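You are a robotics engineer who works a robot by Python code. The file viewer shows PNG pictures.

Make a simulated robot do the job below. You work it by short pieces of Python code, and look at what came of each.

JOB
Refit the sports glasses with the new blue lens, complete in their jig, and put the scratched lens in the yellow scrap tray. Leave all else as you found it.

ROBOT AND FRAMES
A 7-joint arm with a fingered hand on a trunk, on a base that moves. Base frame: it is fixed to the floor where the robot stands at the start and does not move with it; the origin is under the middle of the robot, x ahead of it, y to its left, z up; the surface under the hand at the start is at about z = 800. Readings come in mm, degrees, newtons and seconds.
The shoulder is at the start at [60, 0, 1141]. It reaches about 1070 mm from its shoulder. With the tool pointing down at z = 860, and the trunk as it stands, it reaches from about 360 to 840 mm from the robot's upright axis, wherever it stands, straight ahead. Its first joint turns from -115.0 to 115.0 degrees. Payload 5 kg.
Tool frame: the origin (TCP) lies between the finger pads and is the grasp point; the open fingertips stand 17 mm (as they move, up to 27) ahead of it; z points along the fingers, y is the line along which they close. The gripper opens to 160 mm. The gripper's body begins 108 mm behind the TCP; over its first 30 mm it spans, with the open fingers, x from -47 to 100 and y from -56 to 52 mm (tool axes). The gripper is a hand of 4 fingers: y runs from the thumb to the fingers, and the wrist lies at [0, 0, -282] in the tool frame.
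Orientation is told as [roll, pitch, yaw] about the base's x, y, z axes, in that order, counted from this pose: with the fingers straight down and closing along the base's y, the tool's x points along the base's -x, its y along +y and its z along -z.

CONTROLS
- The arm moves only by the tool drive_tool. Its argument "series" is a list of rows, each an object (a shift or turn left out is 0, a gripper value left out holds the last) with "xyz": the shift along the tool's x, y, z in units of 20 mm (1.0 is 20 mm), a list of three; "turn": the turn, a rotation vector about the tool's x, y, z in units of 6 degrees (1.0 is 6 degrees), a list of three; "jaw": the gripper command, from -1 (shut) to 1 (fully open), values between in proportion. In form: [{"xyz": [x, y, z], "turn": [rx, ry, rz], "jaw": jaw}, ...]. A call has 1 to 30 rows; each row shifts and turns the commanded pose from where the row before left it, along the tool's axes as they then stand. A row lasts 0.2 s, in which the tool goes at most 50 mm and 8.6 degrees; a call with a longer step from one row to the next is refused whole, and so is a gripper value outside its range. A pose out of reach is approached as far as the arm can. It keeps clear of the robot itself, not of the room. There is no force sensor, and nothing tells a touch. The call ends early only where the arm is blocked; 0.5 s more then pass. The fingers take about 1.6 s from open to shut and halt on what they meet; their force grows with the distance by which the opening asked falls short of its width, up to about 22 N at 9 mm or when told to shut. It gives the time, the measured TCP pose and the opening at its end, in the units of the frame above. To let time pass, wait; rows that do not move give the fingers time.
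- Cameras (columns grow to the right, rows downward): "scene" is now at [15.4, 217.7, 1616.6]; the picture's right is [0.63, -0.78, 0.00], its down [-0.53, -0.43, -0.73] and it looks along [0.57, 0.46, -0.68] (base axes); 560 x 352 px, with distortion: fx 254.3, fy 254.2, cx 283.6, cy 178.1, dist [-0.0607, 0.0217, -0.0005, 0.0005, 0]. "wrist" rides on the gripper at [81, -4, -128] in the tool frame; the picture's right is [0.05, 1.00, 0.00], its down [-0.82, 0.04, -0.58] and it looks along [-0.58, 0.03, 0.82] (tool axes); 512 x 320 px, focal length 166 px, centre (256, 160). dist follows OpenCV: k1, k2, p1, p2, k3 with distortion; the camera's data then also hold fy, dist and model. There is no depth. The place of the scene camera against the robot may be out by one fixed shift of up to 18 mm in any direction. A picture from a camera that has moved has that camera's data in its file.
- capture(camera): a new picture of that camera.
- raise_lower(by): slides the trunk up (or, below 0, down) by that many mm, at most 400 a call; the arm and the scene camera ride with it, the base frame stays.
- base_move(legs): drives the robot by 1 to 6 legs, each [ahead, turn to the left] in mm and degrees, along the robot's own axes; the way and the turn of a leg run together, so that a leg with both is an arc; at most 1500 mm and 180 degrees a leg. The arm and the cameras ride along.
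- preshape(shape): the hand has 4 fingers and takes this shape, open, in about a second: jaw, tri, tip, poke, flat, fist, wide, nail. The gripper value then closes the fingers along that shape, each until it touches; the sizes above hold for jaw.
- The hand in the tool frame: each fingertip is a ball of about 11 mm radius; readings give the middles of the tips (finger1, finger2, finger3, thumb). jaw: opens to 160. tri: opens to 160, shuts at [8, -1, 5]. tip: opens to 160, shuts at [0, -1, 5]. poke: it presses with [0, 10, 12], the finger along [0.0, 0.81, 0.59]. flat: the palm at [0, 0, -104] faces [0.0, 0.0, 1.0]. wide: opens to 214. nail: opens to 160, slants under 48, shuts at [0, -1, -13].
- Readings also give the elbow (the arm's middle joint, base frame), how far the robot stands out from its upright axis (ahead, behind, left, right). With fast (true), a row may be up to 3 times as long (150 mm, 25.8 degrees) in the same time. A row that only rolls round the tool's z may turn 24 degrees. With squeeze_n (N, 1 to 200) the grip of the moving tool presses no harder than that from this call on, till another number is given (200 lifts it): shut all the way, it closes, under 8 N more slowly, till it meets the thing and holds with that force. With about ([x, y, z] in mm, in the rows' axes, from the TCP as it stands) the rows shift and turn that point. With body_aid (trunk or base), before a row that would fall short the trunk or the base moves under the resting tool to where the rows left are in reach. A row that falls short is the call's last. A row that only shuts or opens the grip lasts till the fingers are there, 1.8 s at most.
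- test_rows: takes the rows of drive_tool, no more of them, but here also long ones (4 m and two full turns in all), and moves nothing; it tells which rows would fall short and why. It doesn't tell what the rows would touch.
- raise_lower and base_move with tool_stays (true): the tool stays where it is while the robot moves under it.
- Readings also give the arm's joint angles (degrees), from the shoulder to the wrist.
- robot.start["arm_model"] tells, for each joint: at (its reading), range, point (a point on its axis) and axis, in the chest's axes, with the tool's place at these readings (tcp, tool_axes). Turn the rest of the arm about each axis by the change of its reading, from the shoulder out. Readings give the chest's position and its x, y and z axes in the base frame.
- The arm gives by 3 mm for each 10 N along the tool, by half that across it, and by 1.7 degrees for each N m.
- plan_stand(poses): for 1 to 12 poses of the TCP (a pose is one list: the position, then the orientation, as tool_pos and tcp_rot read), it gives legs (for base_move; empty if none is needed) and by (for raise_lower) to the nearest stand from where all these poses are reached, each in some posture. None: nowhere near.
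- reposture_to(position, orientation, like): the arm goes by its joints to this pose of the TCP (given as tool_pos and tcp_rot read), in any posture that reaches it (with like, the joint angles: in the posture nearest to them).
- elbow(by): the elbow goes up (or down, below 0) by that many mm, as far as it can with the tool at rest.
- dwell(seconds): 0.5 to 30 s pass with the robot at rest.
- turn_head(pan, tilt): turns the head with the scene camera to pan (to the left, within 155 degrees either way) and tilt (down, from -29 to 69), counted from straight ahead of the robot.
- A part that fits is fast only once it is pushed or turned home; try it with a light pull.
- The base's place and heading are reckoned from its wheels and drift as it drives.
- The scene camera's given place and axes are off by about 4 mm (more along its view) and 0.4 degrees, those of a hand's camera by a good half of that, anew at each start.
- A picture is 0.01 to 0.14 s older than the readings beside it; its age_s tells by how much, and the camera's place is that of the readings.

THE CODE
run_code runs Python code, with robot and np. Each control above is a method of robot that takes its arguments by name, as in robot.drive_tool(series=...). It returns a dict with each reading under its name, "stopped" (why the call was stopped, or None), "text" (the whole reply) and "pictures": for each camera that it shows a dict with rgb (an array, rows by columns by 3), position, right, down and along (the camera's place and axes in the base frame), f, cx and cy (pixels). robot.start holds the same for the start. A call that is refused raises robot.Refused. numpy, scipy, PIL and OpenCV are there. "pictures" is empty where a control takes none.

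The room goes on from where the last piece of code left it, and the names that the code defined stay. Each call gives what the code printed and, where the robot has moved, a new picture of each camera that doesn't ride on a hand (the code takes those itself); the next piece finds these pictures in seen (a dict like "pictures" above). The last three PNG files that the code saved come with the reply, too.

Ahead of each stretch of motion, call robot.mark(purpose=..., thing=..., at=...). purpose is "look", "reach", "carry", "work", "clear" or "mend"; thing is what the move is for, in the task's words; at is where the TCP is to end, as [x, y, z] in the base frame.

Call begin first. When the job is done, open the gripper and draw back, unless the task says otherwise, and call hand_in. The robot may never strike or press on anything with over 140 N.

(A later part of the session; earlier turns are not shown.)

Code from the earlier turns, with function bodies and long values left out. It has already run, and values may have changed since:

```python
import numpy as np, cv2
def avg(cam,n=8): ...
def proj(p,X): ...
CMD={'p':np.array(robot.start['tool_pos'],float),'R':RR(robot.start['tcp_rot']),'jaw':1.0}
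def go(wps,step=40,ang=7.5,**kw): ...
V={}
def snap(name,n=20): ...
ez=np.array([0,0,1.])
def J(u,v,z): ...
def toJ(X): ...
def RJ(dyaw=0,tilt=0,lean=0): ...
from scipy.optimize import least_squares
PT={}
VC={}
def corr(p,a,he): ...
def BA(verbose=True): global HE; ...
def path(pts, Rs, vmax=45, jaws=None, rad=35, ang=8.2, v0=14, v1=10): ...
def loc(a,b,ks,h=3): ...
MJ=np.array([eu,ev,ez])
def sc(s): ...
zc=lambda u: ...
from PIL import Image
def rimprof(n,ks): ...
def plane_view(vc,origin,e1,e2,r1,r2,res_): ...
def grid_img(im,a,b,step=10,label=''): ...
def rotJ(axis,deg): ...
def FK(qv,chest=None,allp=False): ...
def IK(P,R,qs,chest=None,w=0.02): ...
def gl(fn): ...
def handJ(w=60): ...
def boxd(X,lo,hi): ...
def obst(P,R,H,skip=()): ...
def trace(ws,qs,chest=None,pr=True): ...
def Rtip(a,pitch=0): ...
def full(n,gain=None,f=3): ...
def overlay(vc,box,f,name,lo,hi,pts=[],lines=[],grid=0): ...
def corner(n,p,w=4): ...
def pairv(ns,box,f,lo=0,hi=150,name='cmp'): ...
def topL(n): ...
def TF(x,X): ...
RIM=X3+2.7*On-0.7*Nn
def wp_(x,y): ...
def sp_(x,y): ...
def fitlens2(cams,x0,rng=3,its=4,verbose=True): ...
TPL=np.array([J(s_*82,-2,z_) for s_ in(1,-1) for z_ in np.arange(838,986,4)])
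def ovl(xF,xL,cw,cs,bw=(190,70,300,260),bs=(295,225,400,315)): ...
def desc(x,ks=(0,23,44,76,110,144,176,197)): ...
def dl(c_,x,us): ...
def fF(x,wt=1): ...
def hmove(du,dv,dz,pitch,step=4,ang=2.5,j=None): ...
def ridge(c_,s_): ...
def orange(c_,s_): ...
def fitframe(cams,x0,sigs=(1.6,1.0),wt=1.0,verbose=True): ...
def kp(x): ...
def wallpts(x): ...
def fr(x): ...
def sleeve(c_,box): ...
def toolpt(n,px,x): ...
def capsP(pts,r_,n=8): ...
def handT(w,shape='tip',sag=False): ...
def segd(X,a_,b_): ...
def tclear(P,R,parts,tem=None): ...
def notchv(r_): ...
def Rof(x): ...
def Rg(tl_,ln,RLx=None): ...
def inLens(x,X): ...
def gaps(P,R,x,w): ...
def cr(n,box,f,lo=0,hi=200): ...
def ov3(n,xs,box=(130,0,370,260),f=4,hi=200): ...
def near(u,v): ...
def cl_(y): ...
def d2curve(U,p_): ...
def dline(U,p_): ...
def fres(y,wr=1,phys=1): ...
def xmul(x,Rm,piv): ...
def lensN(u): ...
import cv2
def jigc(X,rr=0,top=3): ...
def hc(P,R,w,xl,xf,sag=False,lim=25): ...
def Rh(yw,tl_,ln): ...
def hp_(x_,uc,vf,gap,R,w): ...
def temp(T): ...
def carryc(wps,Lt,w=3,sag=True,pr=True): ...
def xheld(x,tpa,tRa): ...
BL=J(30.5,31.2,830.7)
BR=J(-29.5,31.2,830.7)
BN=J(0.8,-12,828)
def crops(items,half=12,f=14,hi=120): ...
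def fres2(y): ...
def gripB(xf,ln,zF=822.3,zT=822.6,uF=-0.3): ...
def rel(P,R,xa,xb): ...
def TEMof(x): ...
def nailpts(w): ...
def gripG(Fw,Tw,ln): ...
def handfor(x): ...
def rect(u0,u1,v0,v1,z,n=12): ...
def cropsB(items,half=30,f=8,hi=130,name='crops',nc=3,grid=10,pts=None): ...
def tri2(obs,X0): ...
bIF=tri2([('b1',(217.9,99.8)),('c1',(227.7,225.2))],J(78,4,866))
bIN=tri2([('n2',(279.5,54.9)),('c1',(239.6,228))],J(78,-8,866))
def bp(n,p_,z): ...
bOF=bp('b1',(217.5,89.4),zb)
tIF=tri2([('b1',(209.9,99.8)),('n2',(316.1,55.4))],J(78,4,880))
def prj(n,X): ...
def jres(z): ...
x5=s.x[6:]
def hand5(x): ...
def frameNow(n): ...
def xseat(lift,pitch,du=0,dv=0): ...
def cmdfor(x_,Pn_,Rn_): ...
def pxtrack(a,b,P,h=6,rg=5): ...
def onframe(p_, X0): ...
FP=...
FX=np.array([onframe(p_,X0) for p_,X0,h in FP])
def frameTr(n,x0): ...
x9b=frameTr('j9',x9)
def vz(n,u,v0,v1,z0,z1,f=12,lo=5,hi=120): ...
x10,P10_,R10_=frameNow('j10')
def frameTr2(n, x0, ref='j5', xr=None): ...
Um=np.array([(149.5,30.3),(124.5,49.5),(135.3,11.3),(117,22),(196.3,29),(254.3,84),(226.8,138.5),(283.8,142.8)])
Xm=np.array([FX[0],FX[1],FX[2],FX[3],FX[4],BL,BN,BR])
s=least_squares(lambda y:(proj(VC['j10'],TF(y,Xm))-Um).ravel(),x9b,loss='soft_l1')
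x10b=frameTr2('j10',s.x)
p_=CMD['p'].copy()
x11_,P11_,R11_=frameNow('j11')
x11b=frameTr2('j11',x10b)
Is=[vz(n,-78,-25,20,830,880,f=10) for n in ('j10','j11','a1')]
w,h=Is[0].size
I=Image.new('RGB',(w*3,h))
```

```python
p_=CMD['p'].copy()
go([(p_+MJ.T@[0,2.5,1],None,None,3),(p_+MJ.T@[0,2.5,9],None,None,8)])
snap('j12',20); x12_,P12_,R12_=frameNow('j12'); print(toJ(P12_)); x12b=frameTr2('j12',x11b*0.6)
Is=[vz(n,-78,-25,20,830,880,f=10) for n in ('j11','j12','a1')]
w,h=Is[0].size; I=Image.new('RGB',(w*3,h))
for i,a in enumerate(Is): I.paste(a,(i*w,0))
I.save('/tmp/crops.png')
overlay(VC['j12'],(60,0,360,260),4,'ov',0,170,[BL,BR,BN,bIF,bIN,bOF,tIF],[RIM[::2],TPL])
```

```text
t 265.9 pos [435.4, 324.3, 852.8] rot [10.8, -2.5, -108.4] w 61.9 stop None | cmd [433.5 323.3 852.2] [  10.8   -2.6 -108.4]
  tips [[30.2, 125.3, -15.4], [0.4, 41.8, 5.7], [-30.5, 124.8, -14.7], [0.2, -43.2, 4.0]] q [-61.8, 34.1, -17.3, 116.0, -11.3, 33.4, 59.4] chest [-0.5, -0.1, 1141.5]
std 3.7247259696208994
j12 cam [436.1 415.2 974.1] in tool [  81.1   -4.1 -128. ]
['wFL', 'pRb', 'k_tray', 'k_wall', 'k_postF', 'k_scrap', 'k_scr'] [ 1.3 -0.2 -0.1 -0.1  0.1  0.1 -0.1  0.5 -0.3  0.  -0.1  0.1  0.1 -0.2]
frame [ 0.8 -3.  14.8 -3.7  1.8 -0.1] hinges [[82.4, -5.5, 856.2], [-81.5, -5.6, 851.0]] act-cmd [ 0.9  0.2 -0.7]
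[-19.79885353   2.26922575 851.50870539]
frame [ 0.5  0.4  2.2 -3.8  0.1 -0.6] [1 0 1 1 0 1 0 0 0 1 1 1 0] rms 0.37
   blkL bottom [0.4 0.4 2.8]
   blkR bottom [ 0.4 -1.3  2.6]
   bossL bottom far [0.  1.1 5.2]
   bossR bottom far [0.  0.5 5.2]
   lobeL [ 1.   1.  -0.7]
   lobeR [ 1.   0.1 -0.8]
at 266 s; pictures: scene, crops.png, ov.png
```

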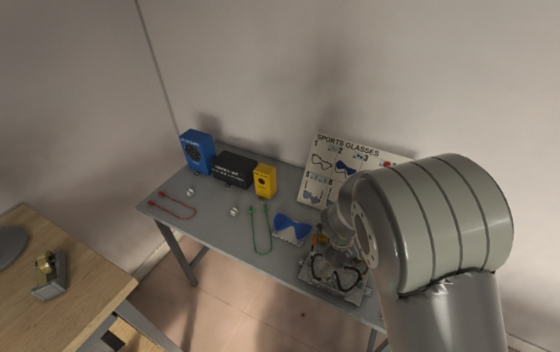

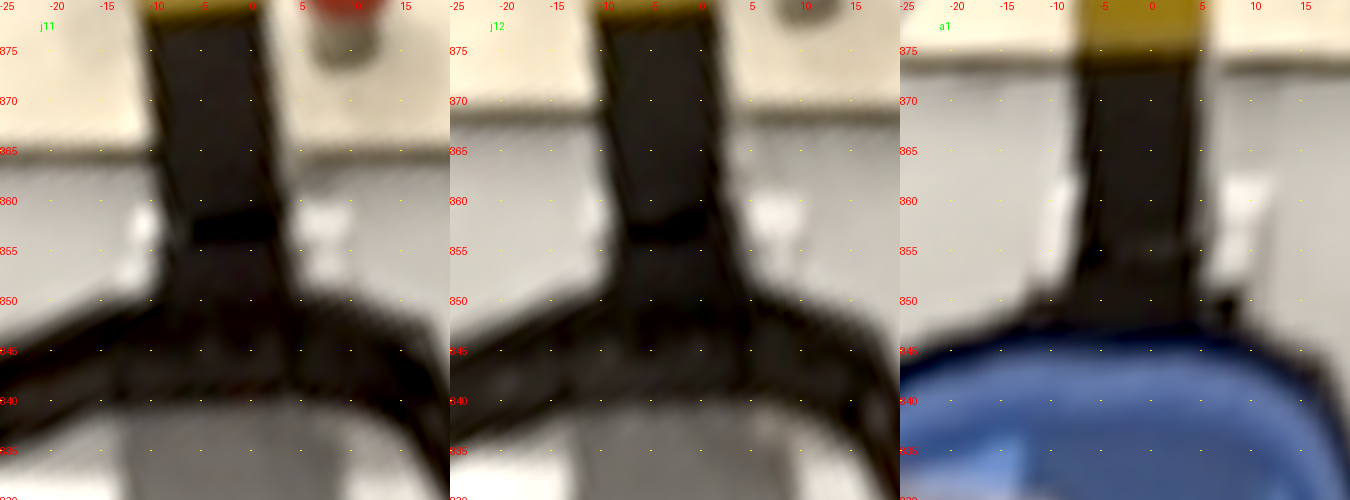

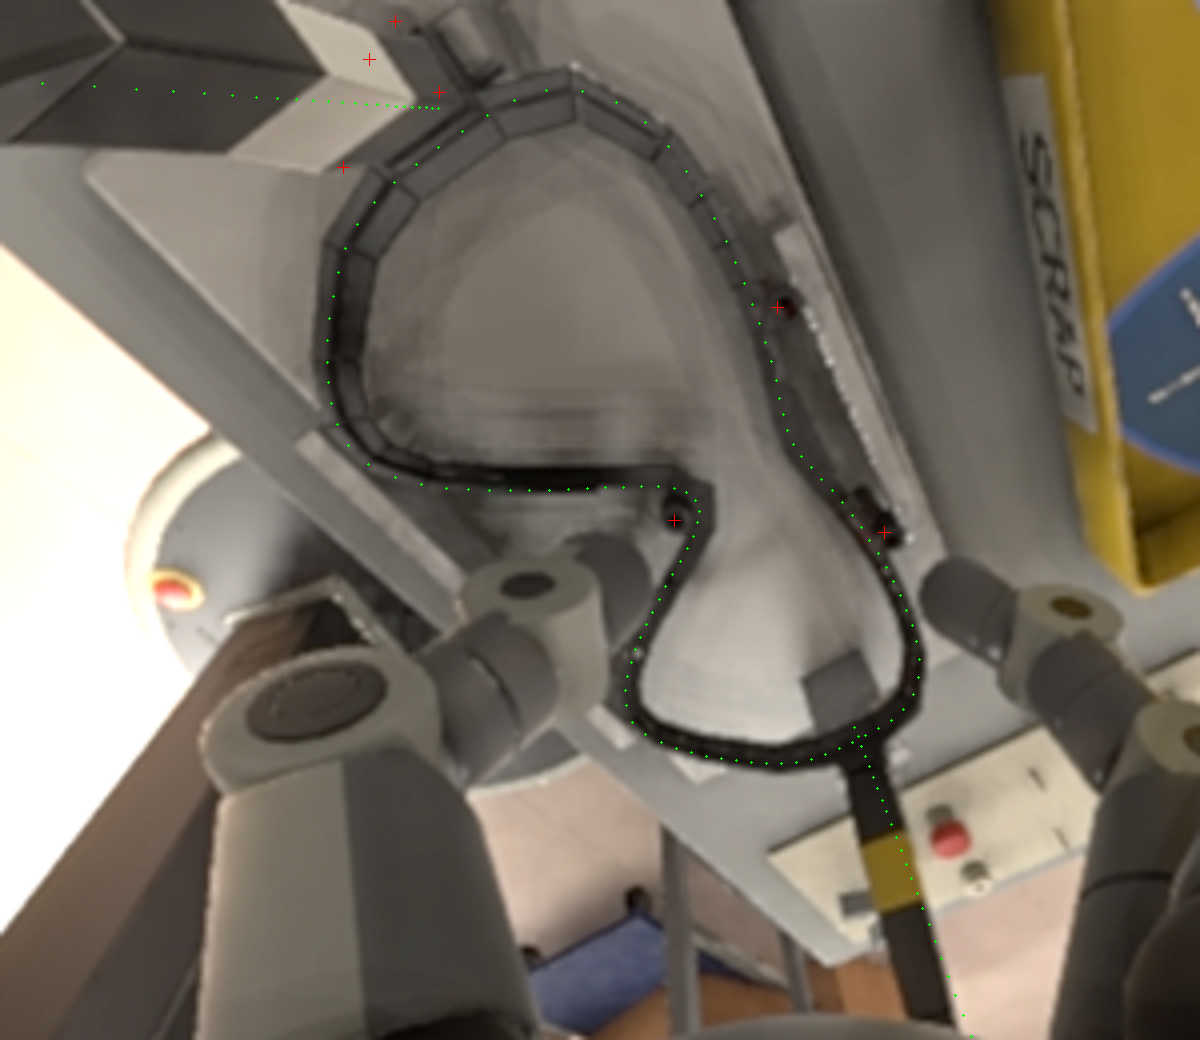

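```python
TEM0=[(np.array([82,-2,838.]),np.array([82,-2,982.])),(np.array([-82,-2,838.]),np.array([-82,-2,984.]))]
TEMp=[(np.array([82,-2,838.]),np.array([82,-12,984.])),(np.array([-82,-2,838.]),np.array([-82,-14,986.]))]
Rp=rotJ(ez,-9)@CMD['R']; nT=nailpts(61.5)['f2'][-2]
def Pnail(u,v,z): return J(u,v,z)-Rp@nT
off=P12_-CMD['p']
for z in (846,833):
    P_=Pnail(-39.5,25.8,z); print(toJ(P_).round(1),tclear(P_,Rp,handT(62),TEM0),min(tclear(P_,Rp,handT(62),TEMp).values()),hc(P_,Rp,62,None,np.zeros(6)).get('thumb'),toJ(P_+Rp@nailpts(61.5)['thumb'][-2]).round())
print(toJ(TF(x12b,J(-40,26,zc(40)+2.5))))
robot.mark(purpose='work',thing='frame back into its jig',at=Pnail(-39.5,25.8,833).round().tolist())
go([(CMD['p']+[0,0,7],None,None),(Pnail(-39.5,25.8,845)-off,Rp,None)],step=8,ang=4)
snap('j13',10); x_,P13_,R13_=frameNow('j13'); print('nail',toJ(P13_+R13_@nT))
overlay(VC['j13'],(230,90,340,200),9,'ov',0,170,[P13_+R13_@nT,P13_+R13_@nT-[0,0,7]],[TF(x12b,RIM)])
```

```text
[-11.3  -7.6 859.9] {'cam': 7.5, 'rod': 15.7, 'body': 15.1, 'thumb': 50.3, 'f2': 33.4, 'f1': 62.7, 'f3': 6.6} 10.8 (None, 8, 1, 13) [ 16. -43. 831.]
[-11.3  -7.6 846.9] {'cam': 5.0, 'rod': 10.9, 'body': 14.2, 'thumb': 50.3, 'f2': 33.4, 'f1': 62.7, 'f3': 6.6} 9.4 (None, -2, -1, 6) [ 16. -43. 818.]
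[[-39.86399862  25.69878414 837.33984017]]
t 267.1 pos [422.5, 331.6, 861.1] rot [11.0, -2.2, -117.2] w 61.9 stop None | cmd [422.  329.6 859.6] [  10.8   -2.6 -117.4]
  tips [[30.2, 125.3, -15.4], [0.4, 41.8, 5.7], [-30.5, 124.8, -14.7], [0.2, -43.2, 4.0]] q [-65.6, 33.9, -19.8, 115.2, -10.1, 37.2, 66.9] chest [-0.6, -0.2, 1141.5]
std 3.712869842077802
j13 cam [435.5 421.2 980.9] in tool [  81.    -5.4 -126.3]
['wFL', 'pRb', 'k_tray', 'k_card', 'k_rackNL', 'k_pin', 'k_wall', 'k_scrap', 'k_scr'] [ 0.5 -0.3 -0.3  0.1  0.2  0.1  0.   0.  -0.1 -0.   0.1 -0.3 -0.1  0.4 -0.2 -0.1 -0.   0.1]
frame [ 12.8 -10.   21.9  -4.1   1.5  -8.9] hinges [[92.3, -0.1, 863.3], [-69.6, -25.4, 858.0]] act-cmd [ 2.3 -0.4 -1. ]
nail [-38.01444692  25.33887014 844.87386385]
at 267 s; pictures: scene, ov.png
```

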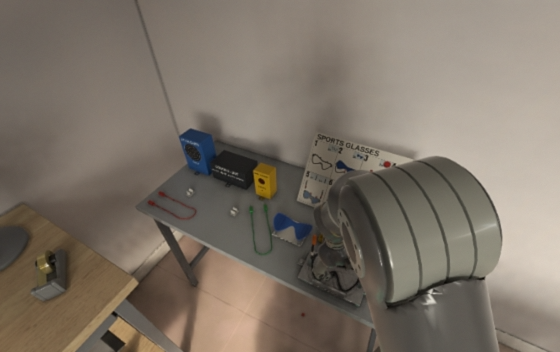

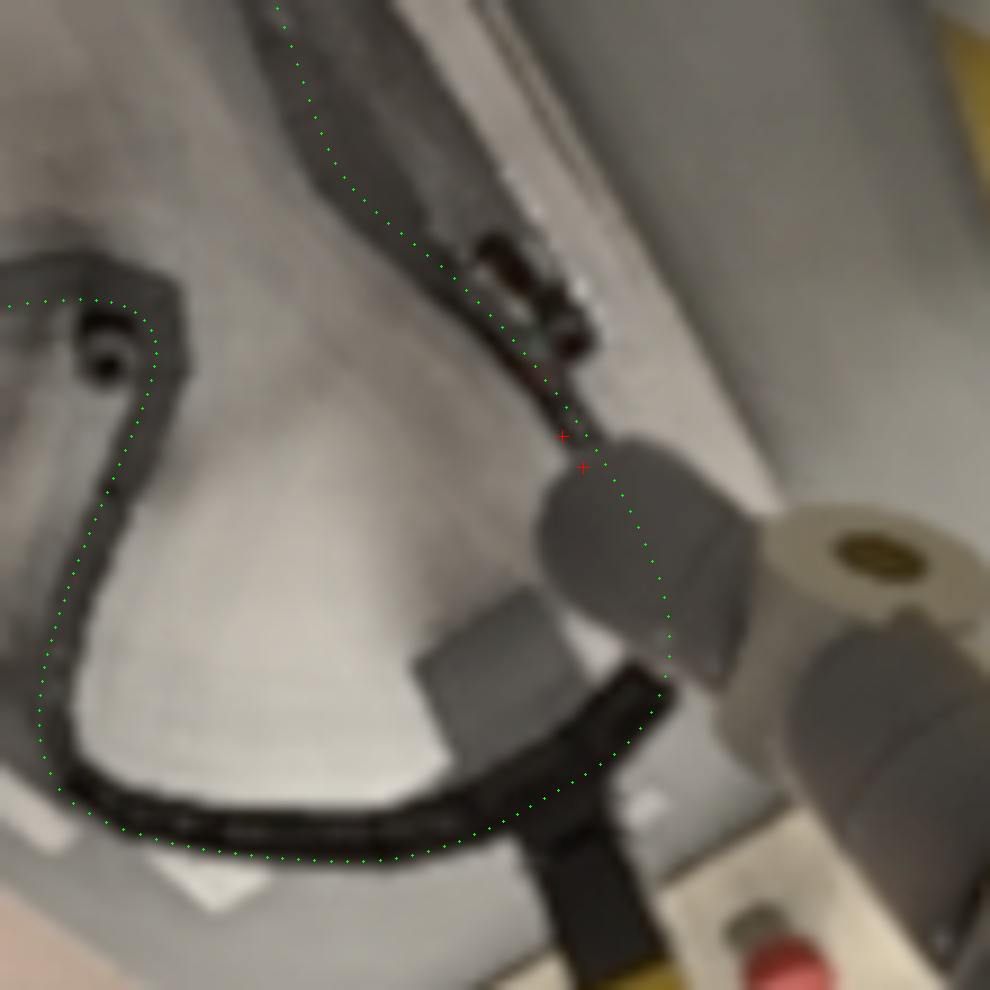

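```python
p_=CMD['p']+MJ.T@[-2.6,1.2,0]
go([(p_+[0,0,-4],None,None,5),(p_+[0,0,-12.5],None,None,2.2),(p_+[0,0,-12.5],None,None)])
snap('j14',20); x_,P14_,R14_=frameNow('j14'); print('nail',toJ(P14_+R14_@nT)); x14b=frameTr2('j14',np.zeros(6))
Is=[vz(n,-78,-25,20,830,880,f=10) for n in ('j12','j14','a1')]
w,h=Is[0].size; I=Image.new('RGB',(w*3,h))
for i,a in enumerate(Is): I.paste(a,(i*w,0))
I.save('/tmp/crops.png')
overlay(VC['j14'],(60,0,360,260),4,'ov',0,170,[BL,BR,BN,bIF,bIN,bOF,tIF],[RIM[::2],TPL])
```

```text
t 268.6 pos [424.1, 327.7, 848.8] rot [11.1, -2.2, -117.1] w 61.5 stop None | cmd [423.8 327.3 847.1] [  10.8   -2.6 -117.4]
  tips [[30.2, 125.3, -15.4], [0.4, 41.8, 5.7], [-30.5, 124.8, -14.7], [0.2, -43.2, 4.0]] q [-64.9, 35.3, -19.5, 115.2, -9.4, 35.4, 67.0] chest [-0.9, -0.3, 1141.5]
std 3.6419891784600606
j14 cam [437.8 417.7 970.3] in tool [  81.6   -4.3 -127.9]
['wFL', 'pRb', 'k_tray', 'k_card', 'k_wall', 'k_postF', 'k_scrap', 'k_scr'] [ 0.7 -0.2 -0.1  0.   0.3 -0.   0.   0.  -0.1  0.5 -0.7 -0.1 -0.1 -0.1 -0.1  0. ]
frame [ 9.4 -7.8 10.8 -4.1  1.5 -8.8] hinges [[89.0, 1.8, 852.3], [-73.1, -23.0, 847.0]] act-cmd [1.5 0.6 0.5]
nail [-41.31787441  27.67434207 833.91988476]
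frame [-0.7  0.8  1.7 -3.  -0.9  0.4] [1 0 1 0 0 0 1 0 0 0 0 1 1] rms 0.23
   blkL bottom [-0.4 -0.4  0.9]
   blkR bottom [-0.4  0.7  3.4]
   bossL bottom far [-0.5  1.   3.6]
   bossR bottom far [-0.4  1.4  4.5]
   lobeL [-1.   0.6 -1.3]
   lobeR [-1.   1.2  0.1]
at 269 s; pictures: scene, crops.png, ov.png
```

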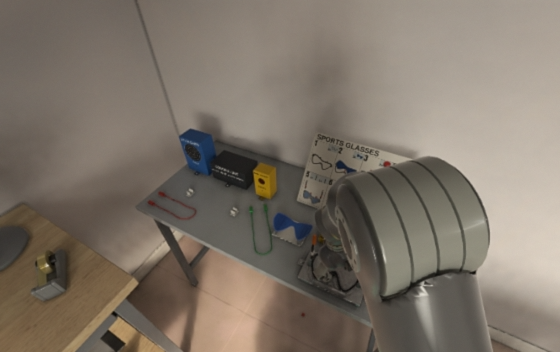

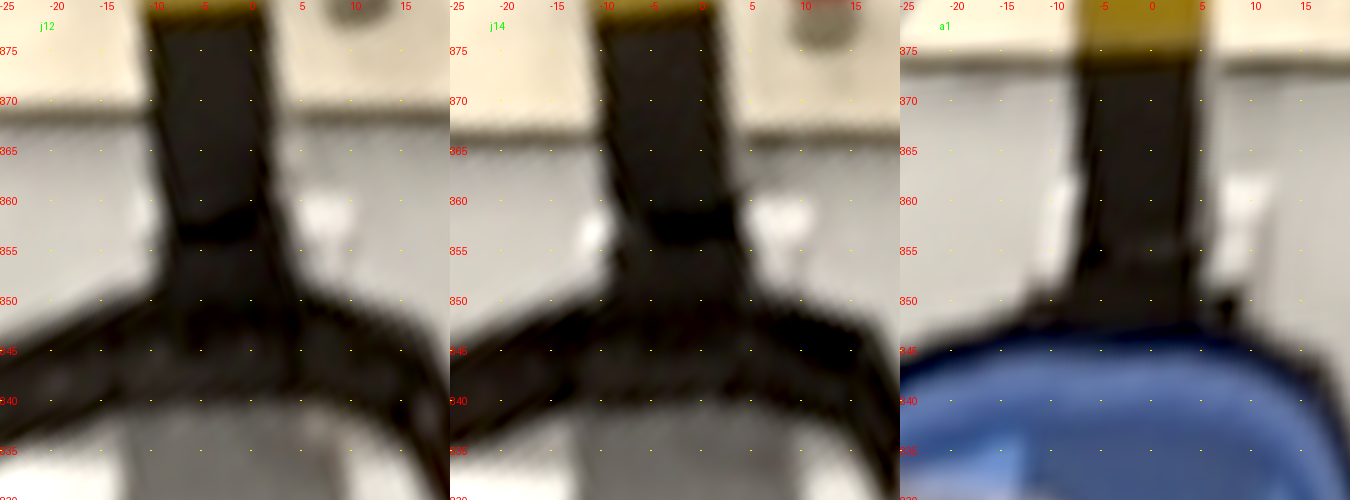

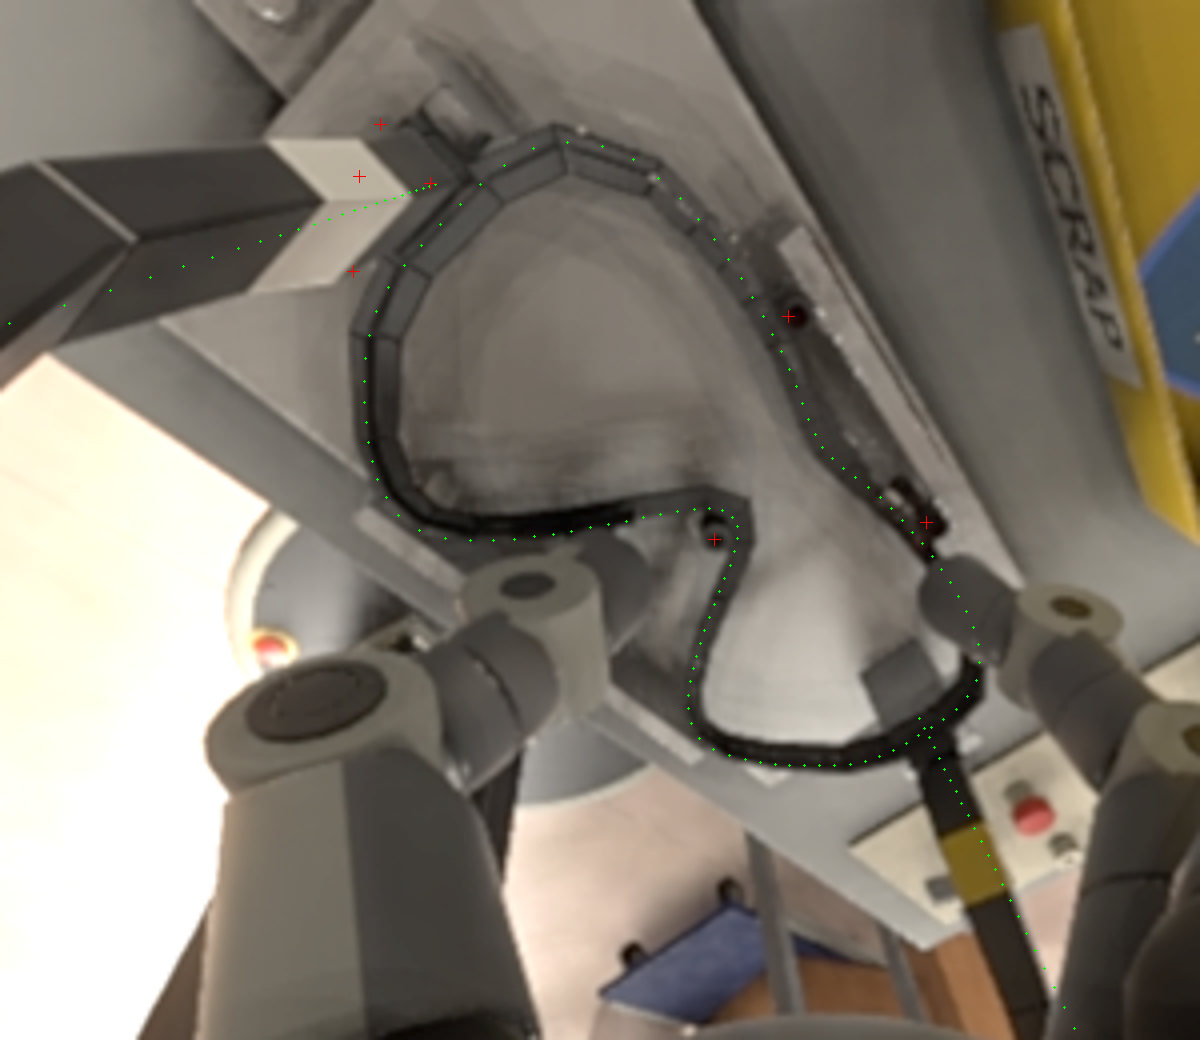

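```python
p_=CMD['p'].copy()
go([(p_+MJ.T@[-0.6,0,-6.5],None,None,1.7),(p_+MJ.T@[-0.6,0,-6.5],None,None)])
snap('j15',20); x_,P15_,R15_=frameNow('j15'); print('ball',toJ(P15_+R15_@[0.4,41.8,5.7])); x15b=frameTr2('j15',np.zeros(6))
Is=[vz(n,-78,-25,20,830,880,f=10) for n in ('j14','j15','a1')]
w,h=Is[0].size; I=Image.new('RGB',(w*3,h))
for i,a in enumerate(Is): I.paste(a,(i*w,0))
I.save('/tmp/crops.png')
overlay(VC['j15'],(60,0,360,260),4,'ov',0,170,[BL,BR,BN,bIF,bIN,bOF,tIF],[RIM[::2],TPL])
```

```text
t 270.1 pos [423.6, 328.8, 847.3] rot [11.4, -2.4, -117.1] w 61.0 stop None | cmd [423.9 326.7 840.6] [  10.8   -2.6 -117.4]
  tips [[30.2, 125.3, -15.4], [-0.2, 39.8, 6.7], [-30.5, 124.8, -14.7], [0.2, -43.2, 4.0]] q [-65.4, 35.7, -19.8, 115.2, -9.5, 35.1, 67.4] chest [-1.4, -0.6, 1141.5]
std 3.3927111147042806
j15 cam [436.9 418.1 967.7] in tool [  80.4   -3.8 -127.1]
['wFL', 'pRb', 'k_tray', 'k_card', 'k_rackNL', 'k_pin', 'k_wall', 'k_postF', 'k_scrap', 'k_scr'] [ 0.8 -0.3 -0.3  0.1  0.2  0.3  0.  -0.1 -0.1 -0.   0.3 -0.3 -0.   0.5 -0.5 -0.1 -0.2 -0.2 -0.1  0.2]
frame [ 9.3 -8.1  8.7 -4.5  1.4 -8.6] hinges [[89.0, 1.3, 850.1], [-73.2, -23.0, 845.1]] act-cmd [2.1 0.5 5. ]
ball [-39.43699691  26.92862736 848.31006747]
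frame [-0.5  1.1  2.  -3.5 -0.4  0.2] [1 0 1 1 0 0 1 0 0 0 0 1 1] rms 0.43
   blkL bottom [-0.4  0.   1.9]
   blkR bottom [-0.4  0.6  3. ]
   bossL bottom far [-0.4  1.4  4.5]
   bossR bottom far [-0.4  1.6  4.9]
   lobeL [-0.7  1.1 -1. ]
   lobeR [-0.7  1.4 -0.4]
at 270 s; pictures: scene, crops.png, ov.png
```

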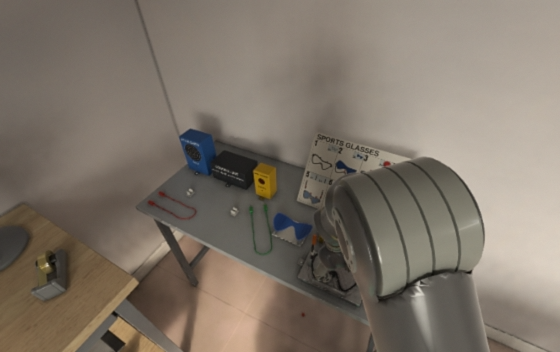

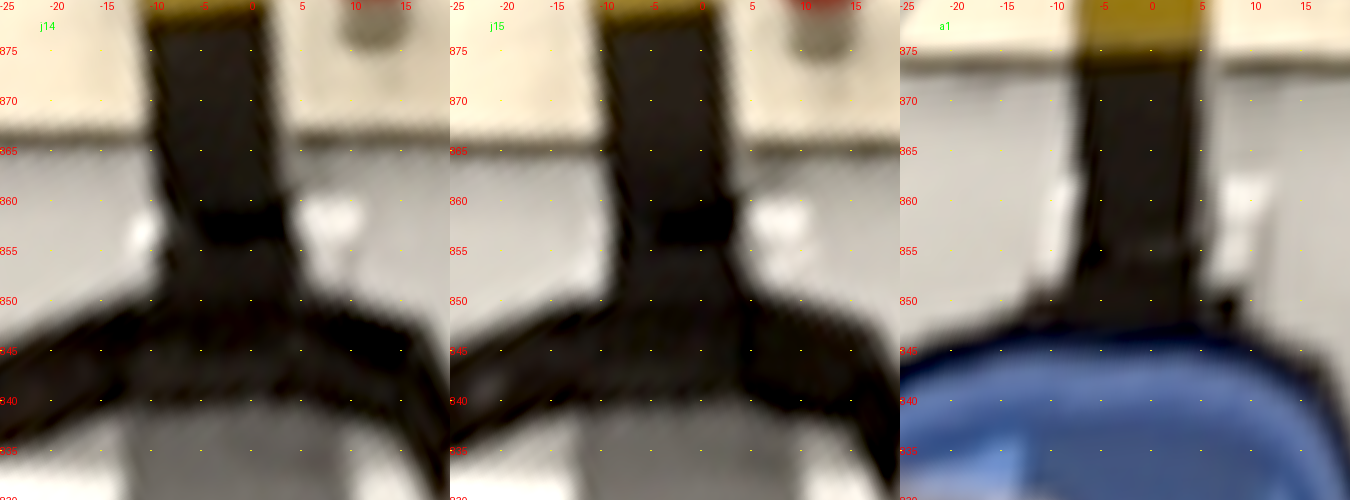

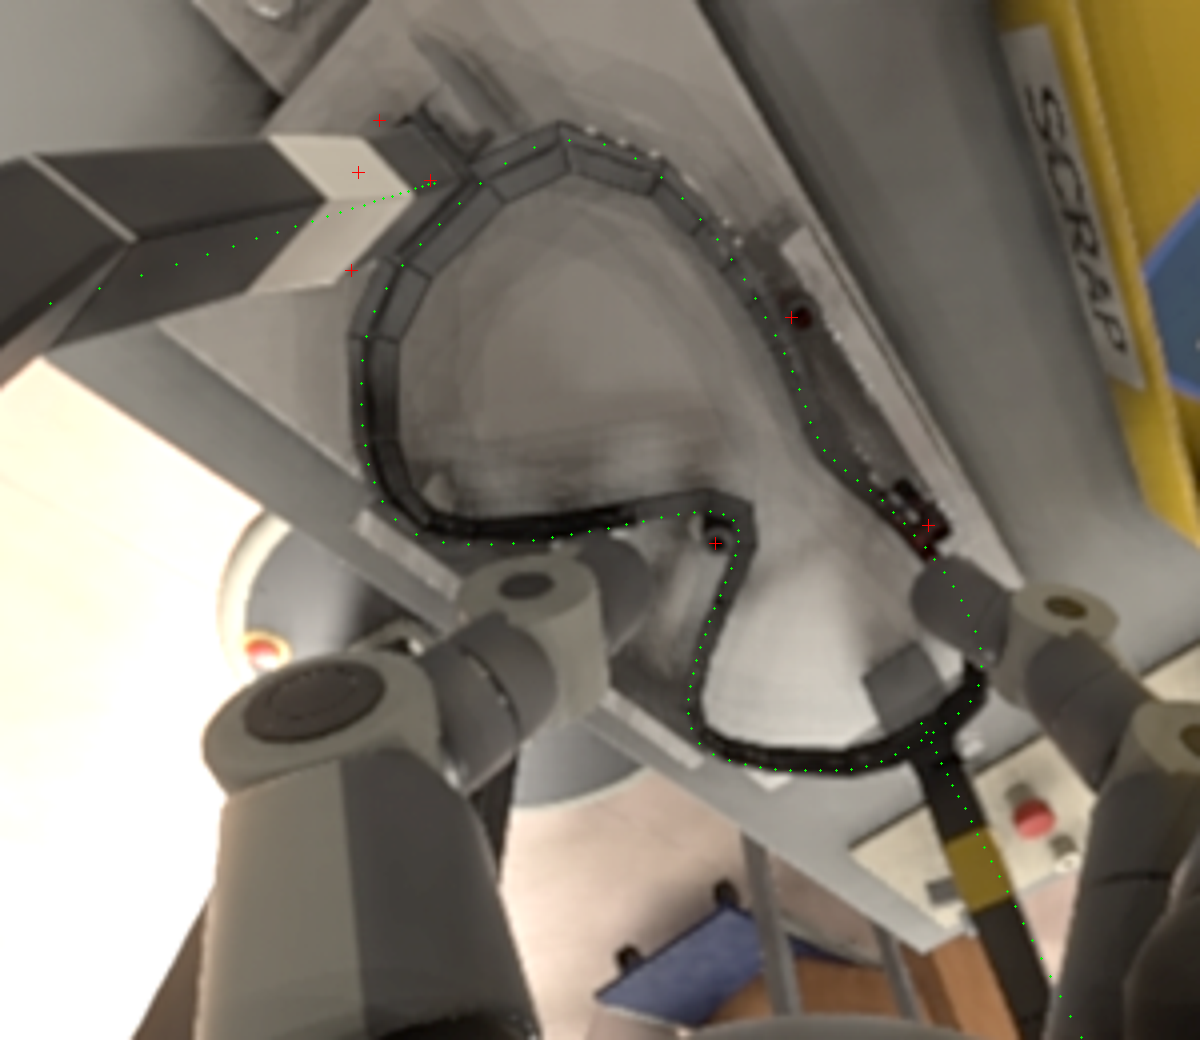

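```python
pc=toJ(CMD['p']); Rt=RJ(-6,0,0)
W=path([J(pc[0],pc[1],1008),J(-82,-7,1016),J(-82,-7,1003)],[(0.55,CMD['R']),(0.92,Rt)],vmax=40,jaws=[(0.5,CMD['jaw']),(0.9,38/80-1),(1,38/80-1)],rad=30,v0=8,v1=7)
print([round(min(tclear(wp[0],wp[1],handT((wp[2]+1)*80),TEMp).values())) for wp in W])
robot.mark(purpose='reach',thing='right temple',at=J(-82,-7,974).round().tolist())
go(W)
snap('k1',12); VC['k1']=corr(V['k1'],np.zeros(6),HE); V['sk1']=avg('scene',10)
overlay(VC['k1'],(130,0,380,220),5,'ov',0,170,[BL,BR,BN,PT['wFR'],PT['wFL']],temp(TEMp))
overlay(sc(V['sk1']),(290,200,420,320),9,'ov2',0,170,[],temp(TEMp))
```

```text
[10, 11, 12, 23, 37, 42, 41, 34, 21, 13, 9]
t 273.6 pos [438.7, 262.4, 1003.3] rot [0.4, 0.0, -84.0] w 38.4 stop None | cmd [ 437.3  261.4 1003. ] [  0.   0. -84.]
  tips [[30.2, 125.3, -15.4], [-0.2, 29.8, 5.8], [-30.0, 121.1, -11.4], [0.1, -32.1, 4.4]] q [-49.4, 14.5, -16.4, 115.9, -10.5, 58.3, 8.6] chest [-0.8, -0.5, 1141.5]
std 3.650787784470169
k1 cam [ 424.3  341.4 1130.7] in tool [  80.1   -5.2 -127.4]
std 0.7284508749198759
at 274 s; pictures: scene, ov.png, ov2.png
```

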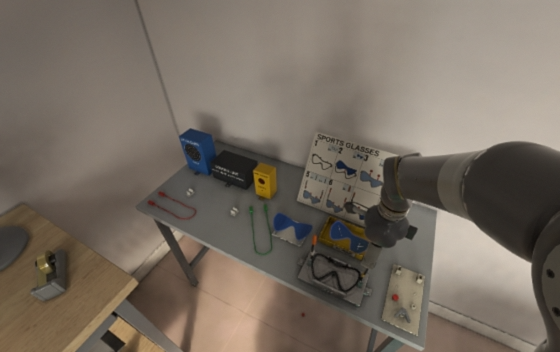

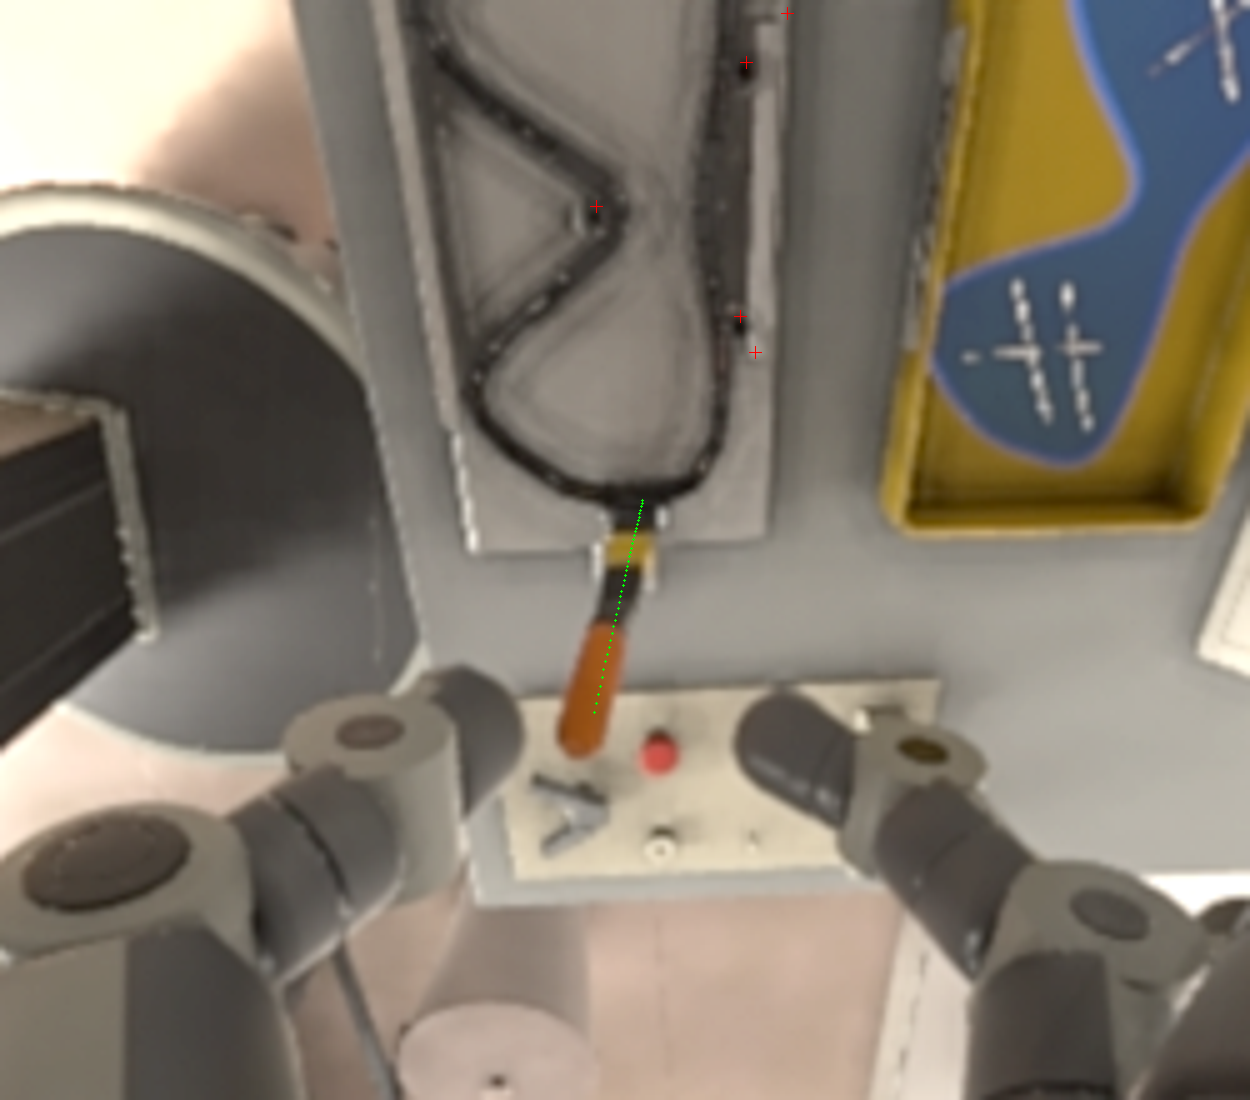

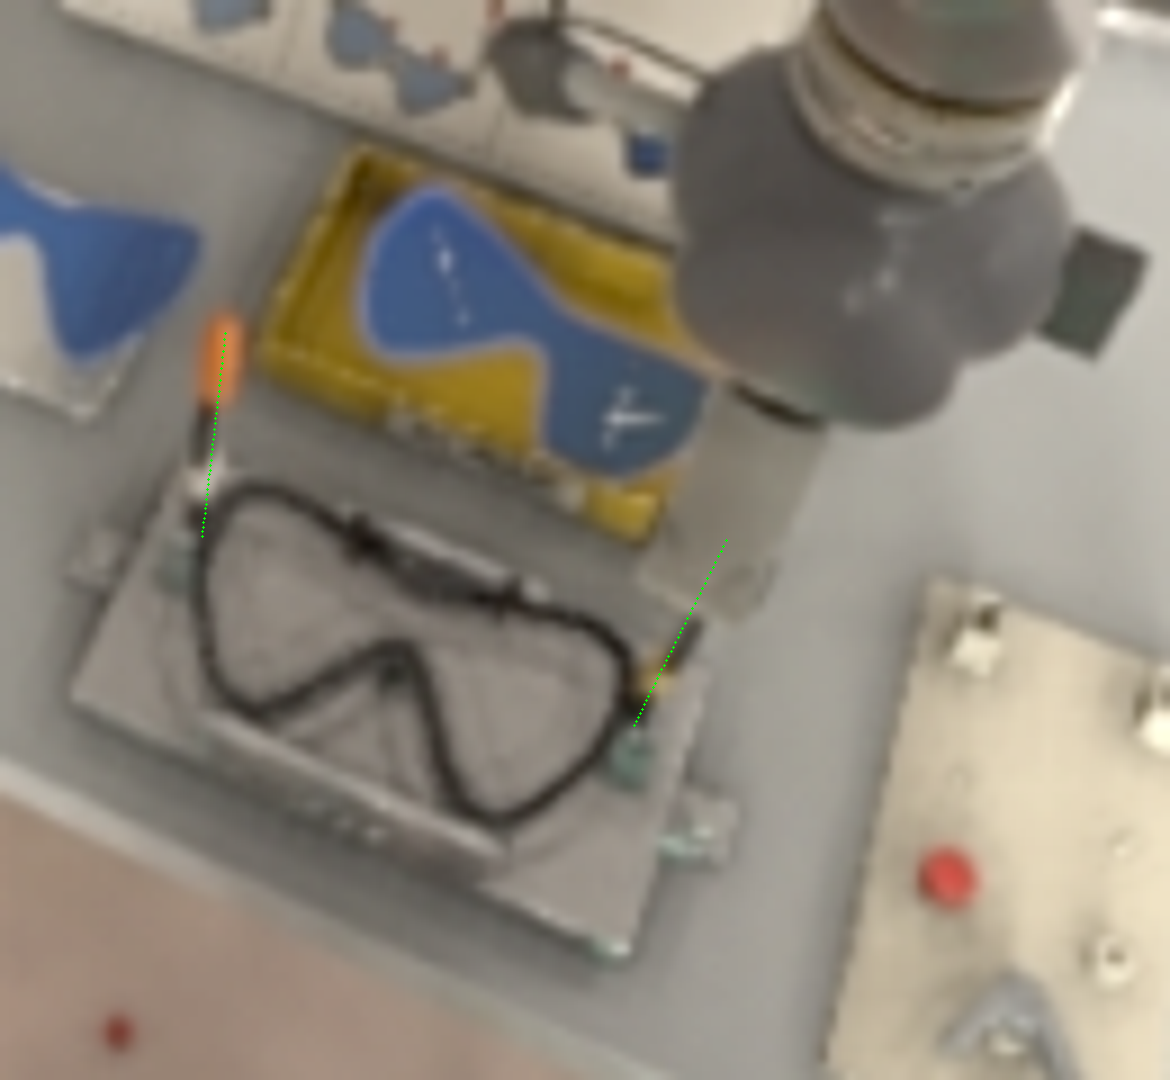

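```python
x_,Pk,Rk=None,None,None
o=loc('j14','k1',['wFL','k_tray','k_rackNL','k_wall','k_scr','jigFR','jigNR','k_pin'],4)
print(toJ(bp('k1',(245.5,147.3),990)),toJ(bp('k1',(250.8,124.5),946)))
ut=toJ(bp('k1',(245.5,147.3),990))[0]
go([(J(-82.5,-11,990),None,None,8),(J(-82.5,-11,974),None,None,8),(J(-82.5,-3,974),None,None,4),(J(-82.5,13,974),None,None,2.7),(J(-82.5,13,974),None,None)])
snap('k2',20); loc('k1','k2',['wFL','k_tray','k_rackNL','k_wall','k_scr','jigFR','jigNR','k_pin'],4); V['sk2']=avg('scene',10)
overlay(VC['k2'],(130,0,380,220),5,'ov',0,170,[BL,BR,BN,PT['wFR'],PT['wFL']],temp(TEM0))
Is=[vz(n,-78,-25,20,830,880,f=10,hi=170) for n in ('k1','k2','a1')]
w,h=Is[0].size; I=Image.new('RGB',(w*3,h))
for i,a in enumerate(Is): I.paste(a,(i*w,0))
I.save('/tmp/crops.png')
b=(295,225,400,315); A_=cr('sk1',b,8,0,170); B_=cr('sk2',b,8,0,170); I=Image.new('RGB',(A_.width*2,A_.height)); I.paste(A_,(0,0)); I.paste(B_,(A_.width,0)); I.save('/tmp/pair.png')
```

```text
['wFL', 'k_tray']
k1 tcp [ -80.7   -5.4 1002.2] act-cmd [ 1.3  1.6 -0.8] rms 0.18
[-83.52045279 -15.12650993 990.        ] [-78.59365542 -10.33058076 946.        ]
t 276.3 pos [457.4, 266.2, 974.1] rot [0.3, 0.0, -83.9] w 38.4 stop None | cmd [457.  265.1 974. ] [  0.   0. -84.]
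  tips [[30.2, 125.3, -15.4], [0.2, 30.6, 6.3], [-30.0, 121.1, -11.4], [0.1, -32.1, 4.4]] q [-48.9, 19.4, -17.5, 114.1, -7.0, 55.1, 6.5] chest [-0.5, -0.2, 1141.1]
std 3.100835419361097
k2 cam [ 443.6  344.8 1102.2] in tool [  79.6   -4.7 -128.1]
['k_tray', 'jigFR', 'jigNR', 'k_pin']
k2 tcp [-81.6  12.4 973.8] act-cmd [ 0.9 -0.6 -0.2] rms 0.2
std 0.729243197400502
at 276 s; pictures: scene, ov.png, crops.png, pair.png
```

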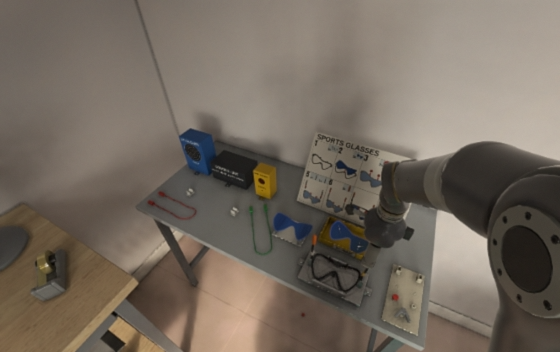

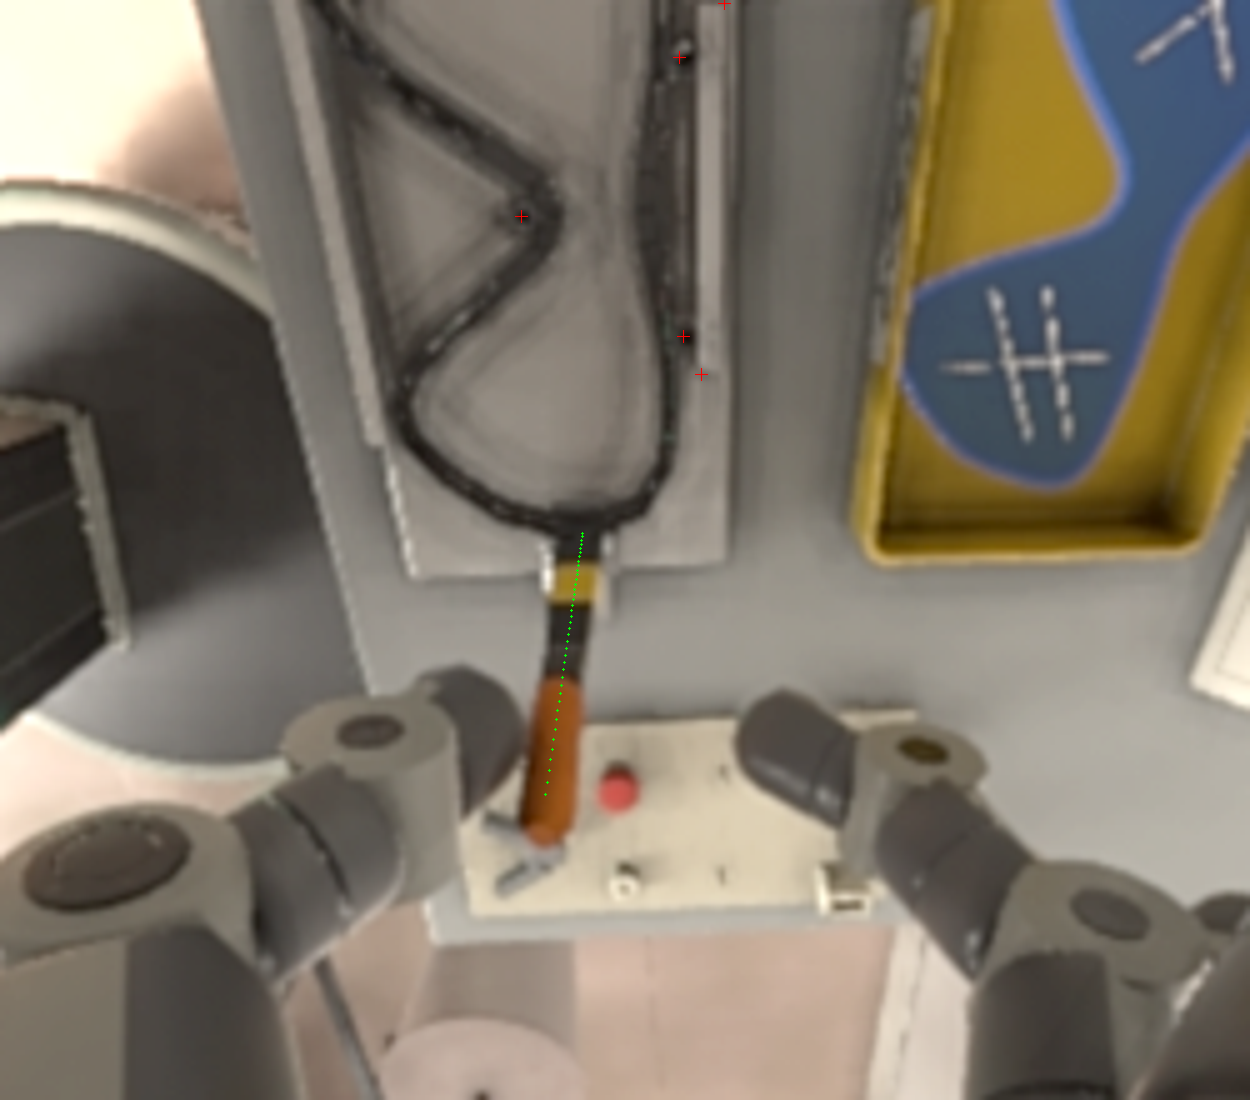

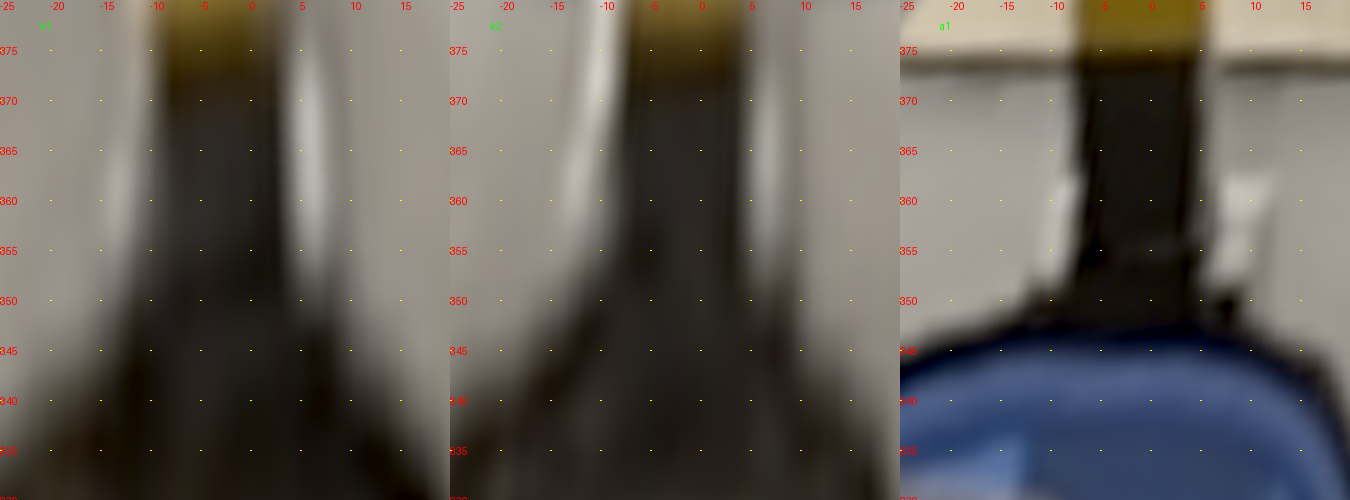

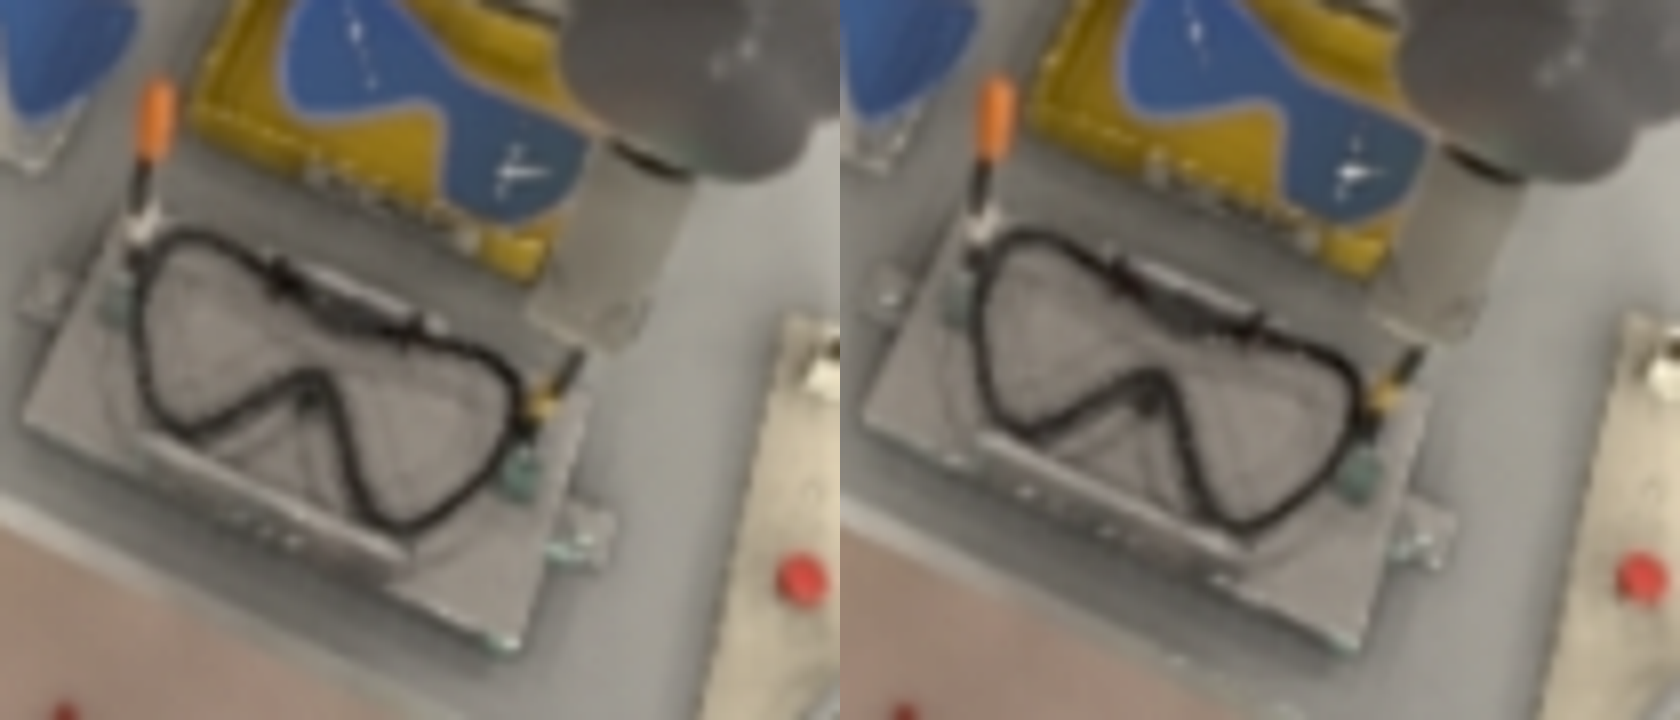

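```python
W=path([J(-82.5,-3,976),J(-82.5,-5,1014),J(82,-7,1014),J(82,-8,1002)],[(1,CMD['R'])],vmax=45,rad=14,v0=6,v1=7)
robot.mark(purpose='work',thing='frame back into its jig',at=J(82,14,974).round().tolist())
print([toJ(w_[0]).round().tolist() for w_ in W])
go(W)
snap('k3',12); VC['k3']=corr(V['k3'],np.zeros(6),HE); V['sk3']=avg('scene',10)
overlay(VC['k3'],(130,30,380,250),5,'ov',0,170,[BL,BR,BN,PT['wFR'],PT['wFL']],temp(TEMp))
overlay(sc(V['sk3']),(290,200,420,320),9,'ov2',0,170,[],temp(TEMp))
```

```text
[[-82.0, 7.0, 975.0], [-82.0, -1.0, 980.0], [-82.0, -4.0, 997.0], [-65.0, -5.0, 1014.0], [-20.0, -6.0, 1014.0], [25.0, -6.0, 1014.0], [58.0, -7.0, 1014.0], [78.0, -7.0, 1013.0], [82.0, -8.0, 1003.0], [82.0, -8.0, 1002.0]]
t 278.7 pos [400.9, 422.0, 1004.6] rot [0.3, 0.0, -84.0] w 38.4 stop None | cmd [ 402.2  421.6 1002. ] [  0.   0. -84.]
  tips [[30.2, 125.3, -15.4], [0.2, 30.6, 6.3], [-30.0, 121.1, -11.4], [0.1, -32.1, 4.4]] q [-60.5, 24.8, -11.6, 100.3, -12.0, 64.8, 23.1] chest [-0.8, -0.3, 1141.1]
std 2.527312035056899
k3 cam [ 386.8  502.9 1131.3] in tool [  81.9   -4.9 -126.7]
std 0.728153888227092
at 279 s; pictures: scene, ov.png, ov2.png
```

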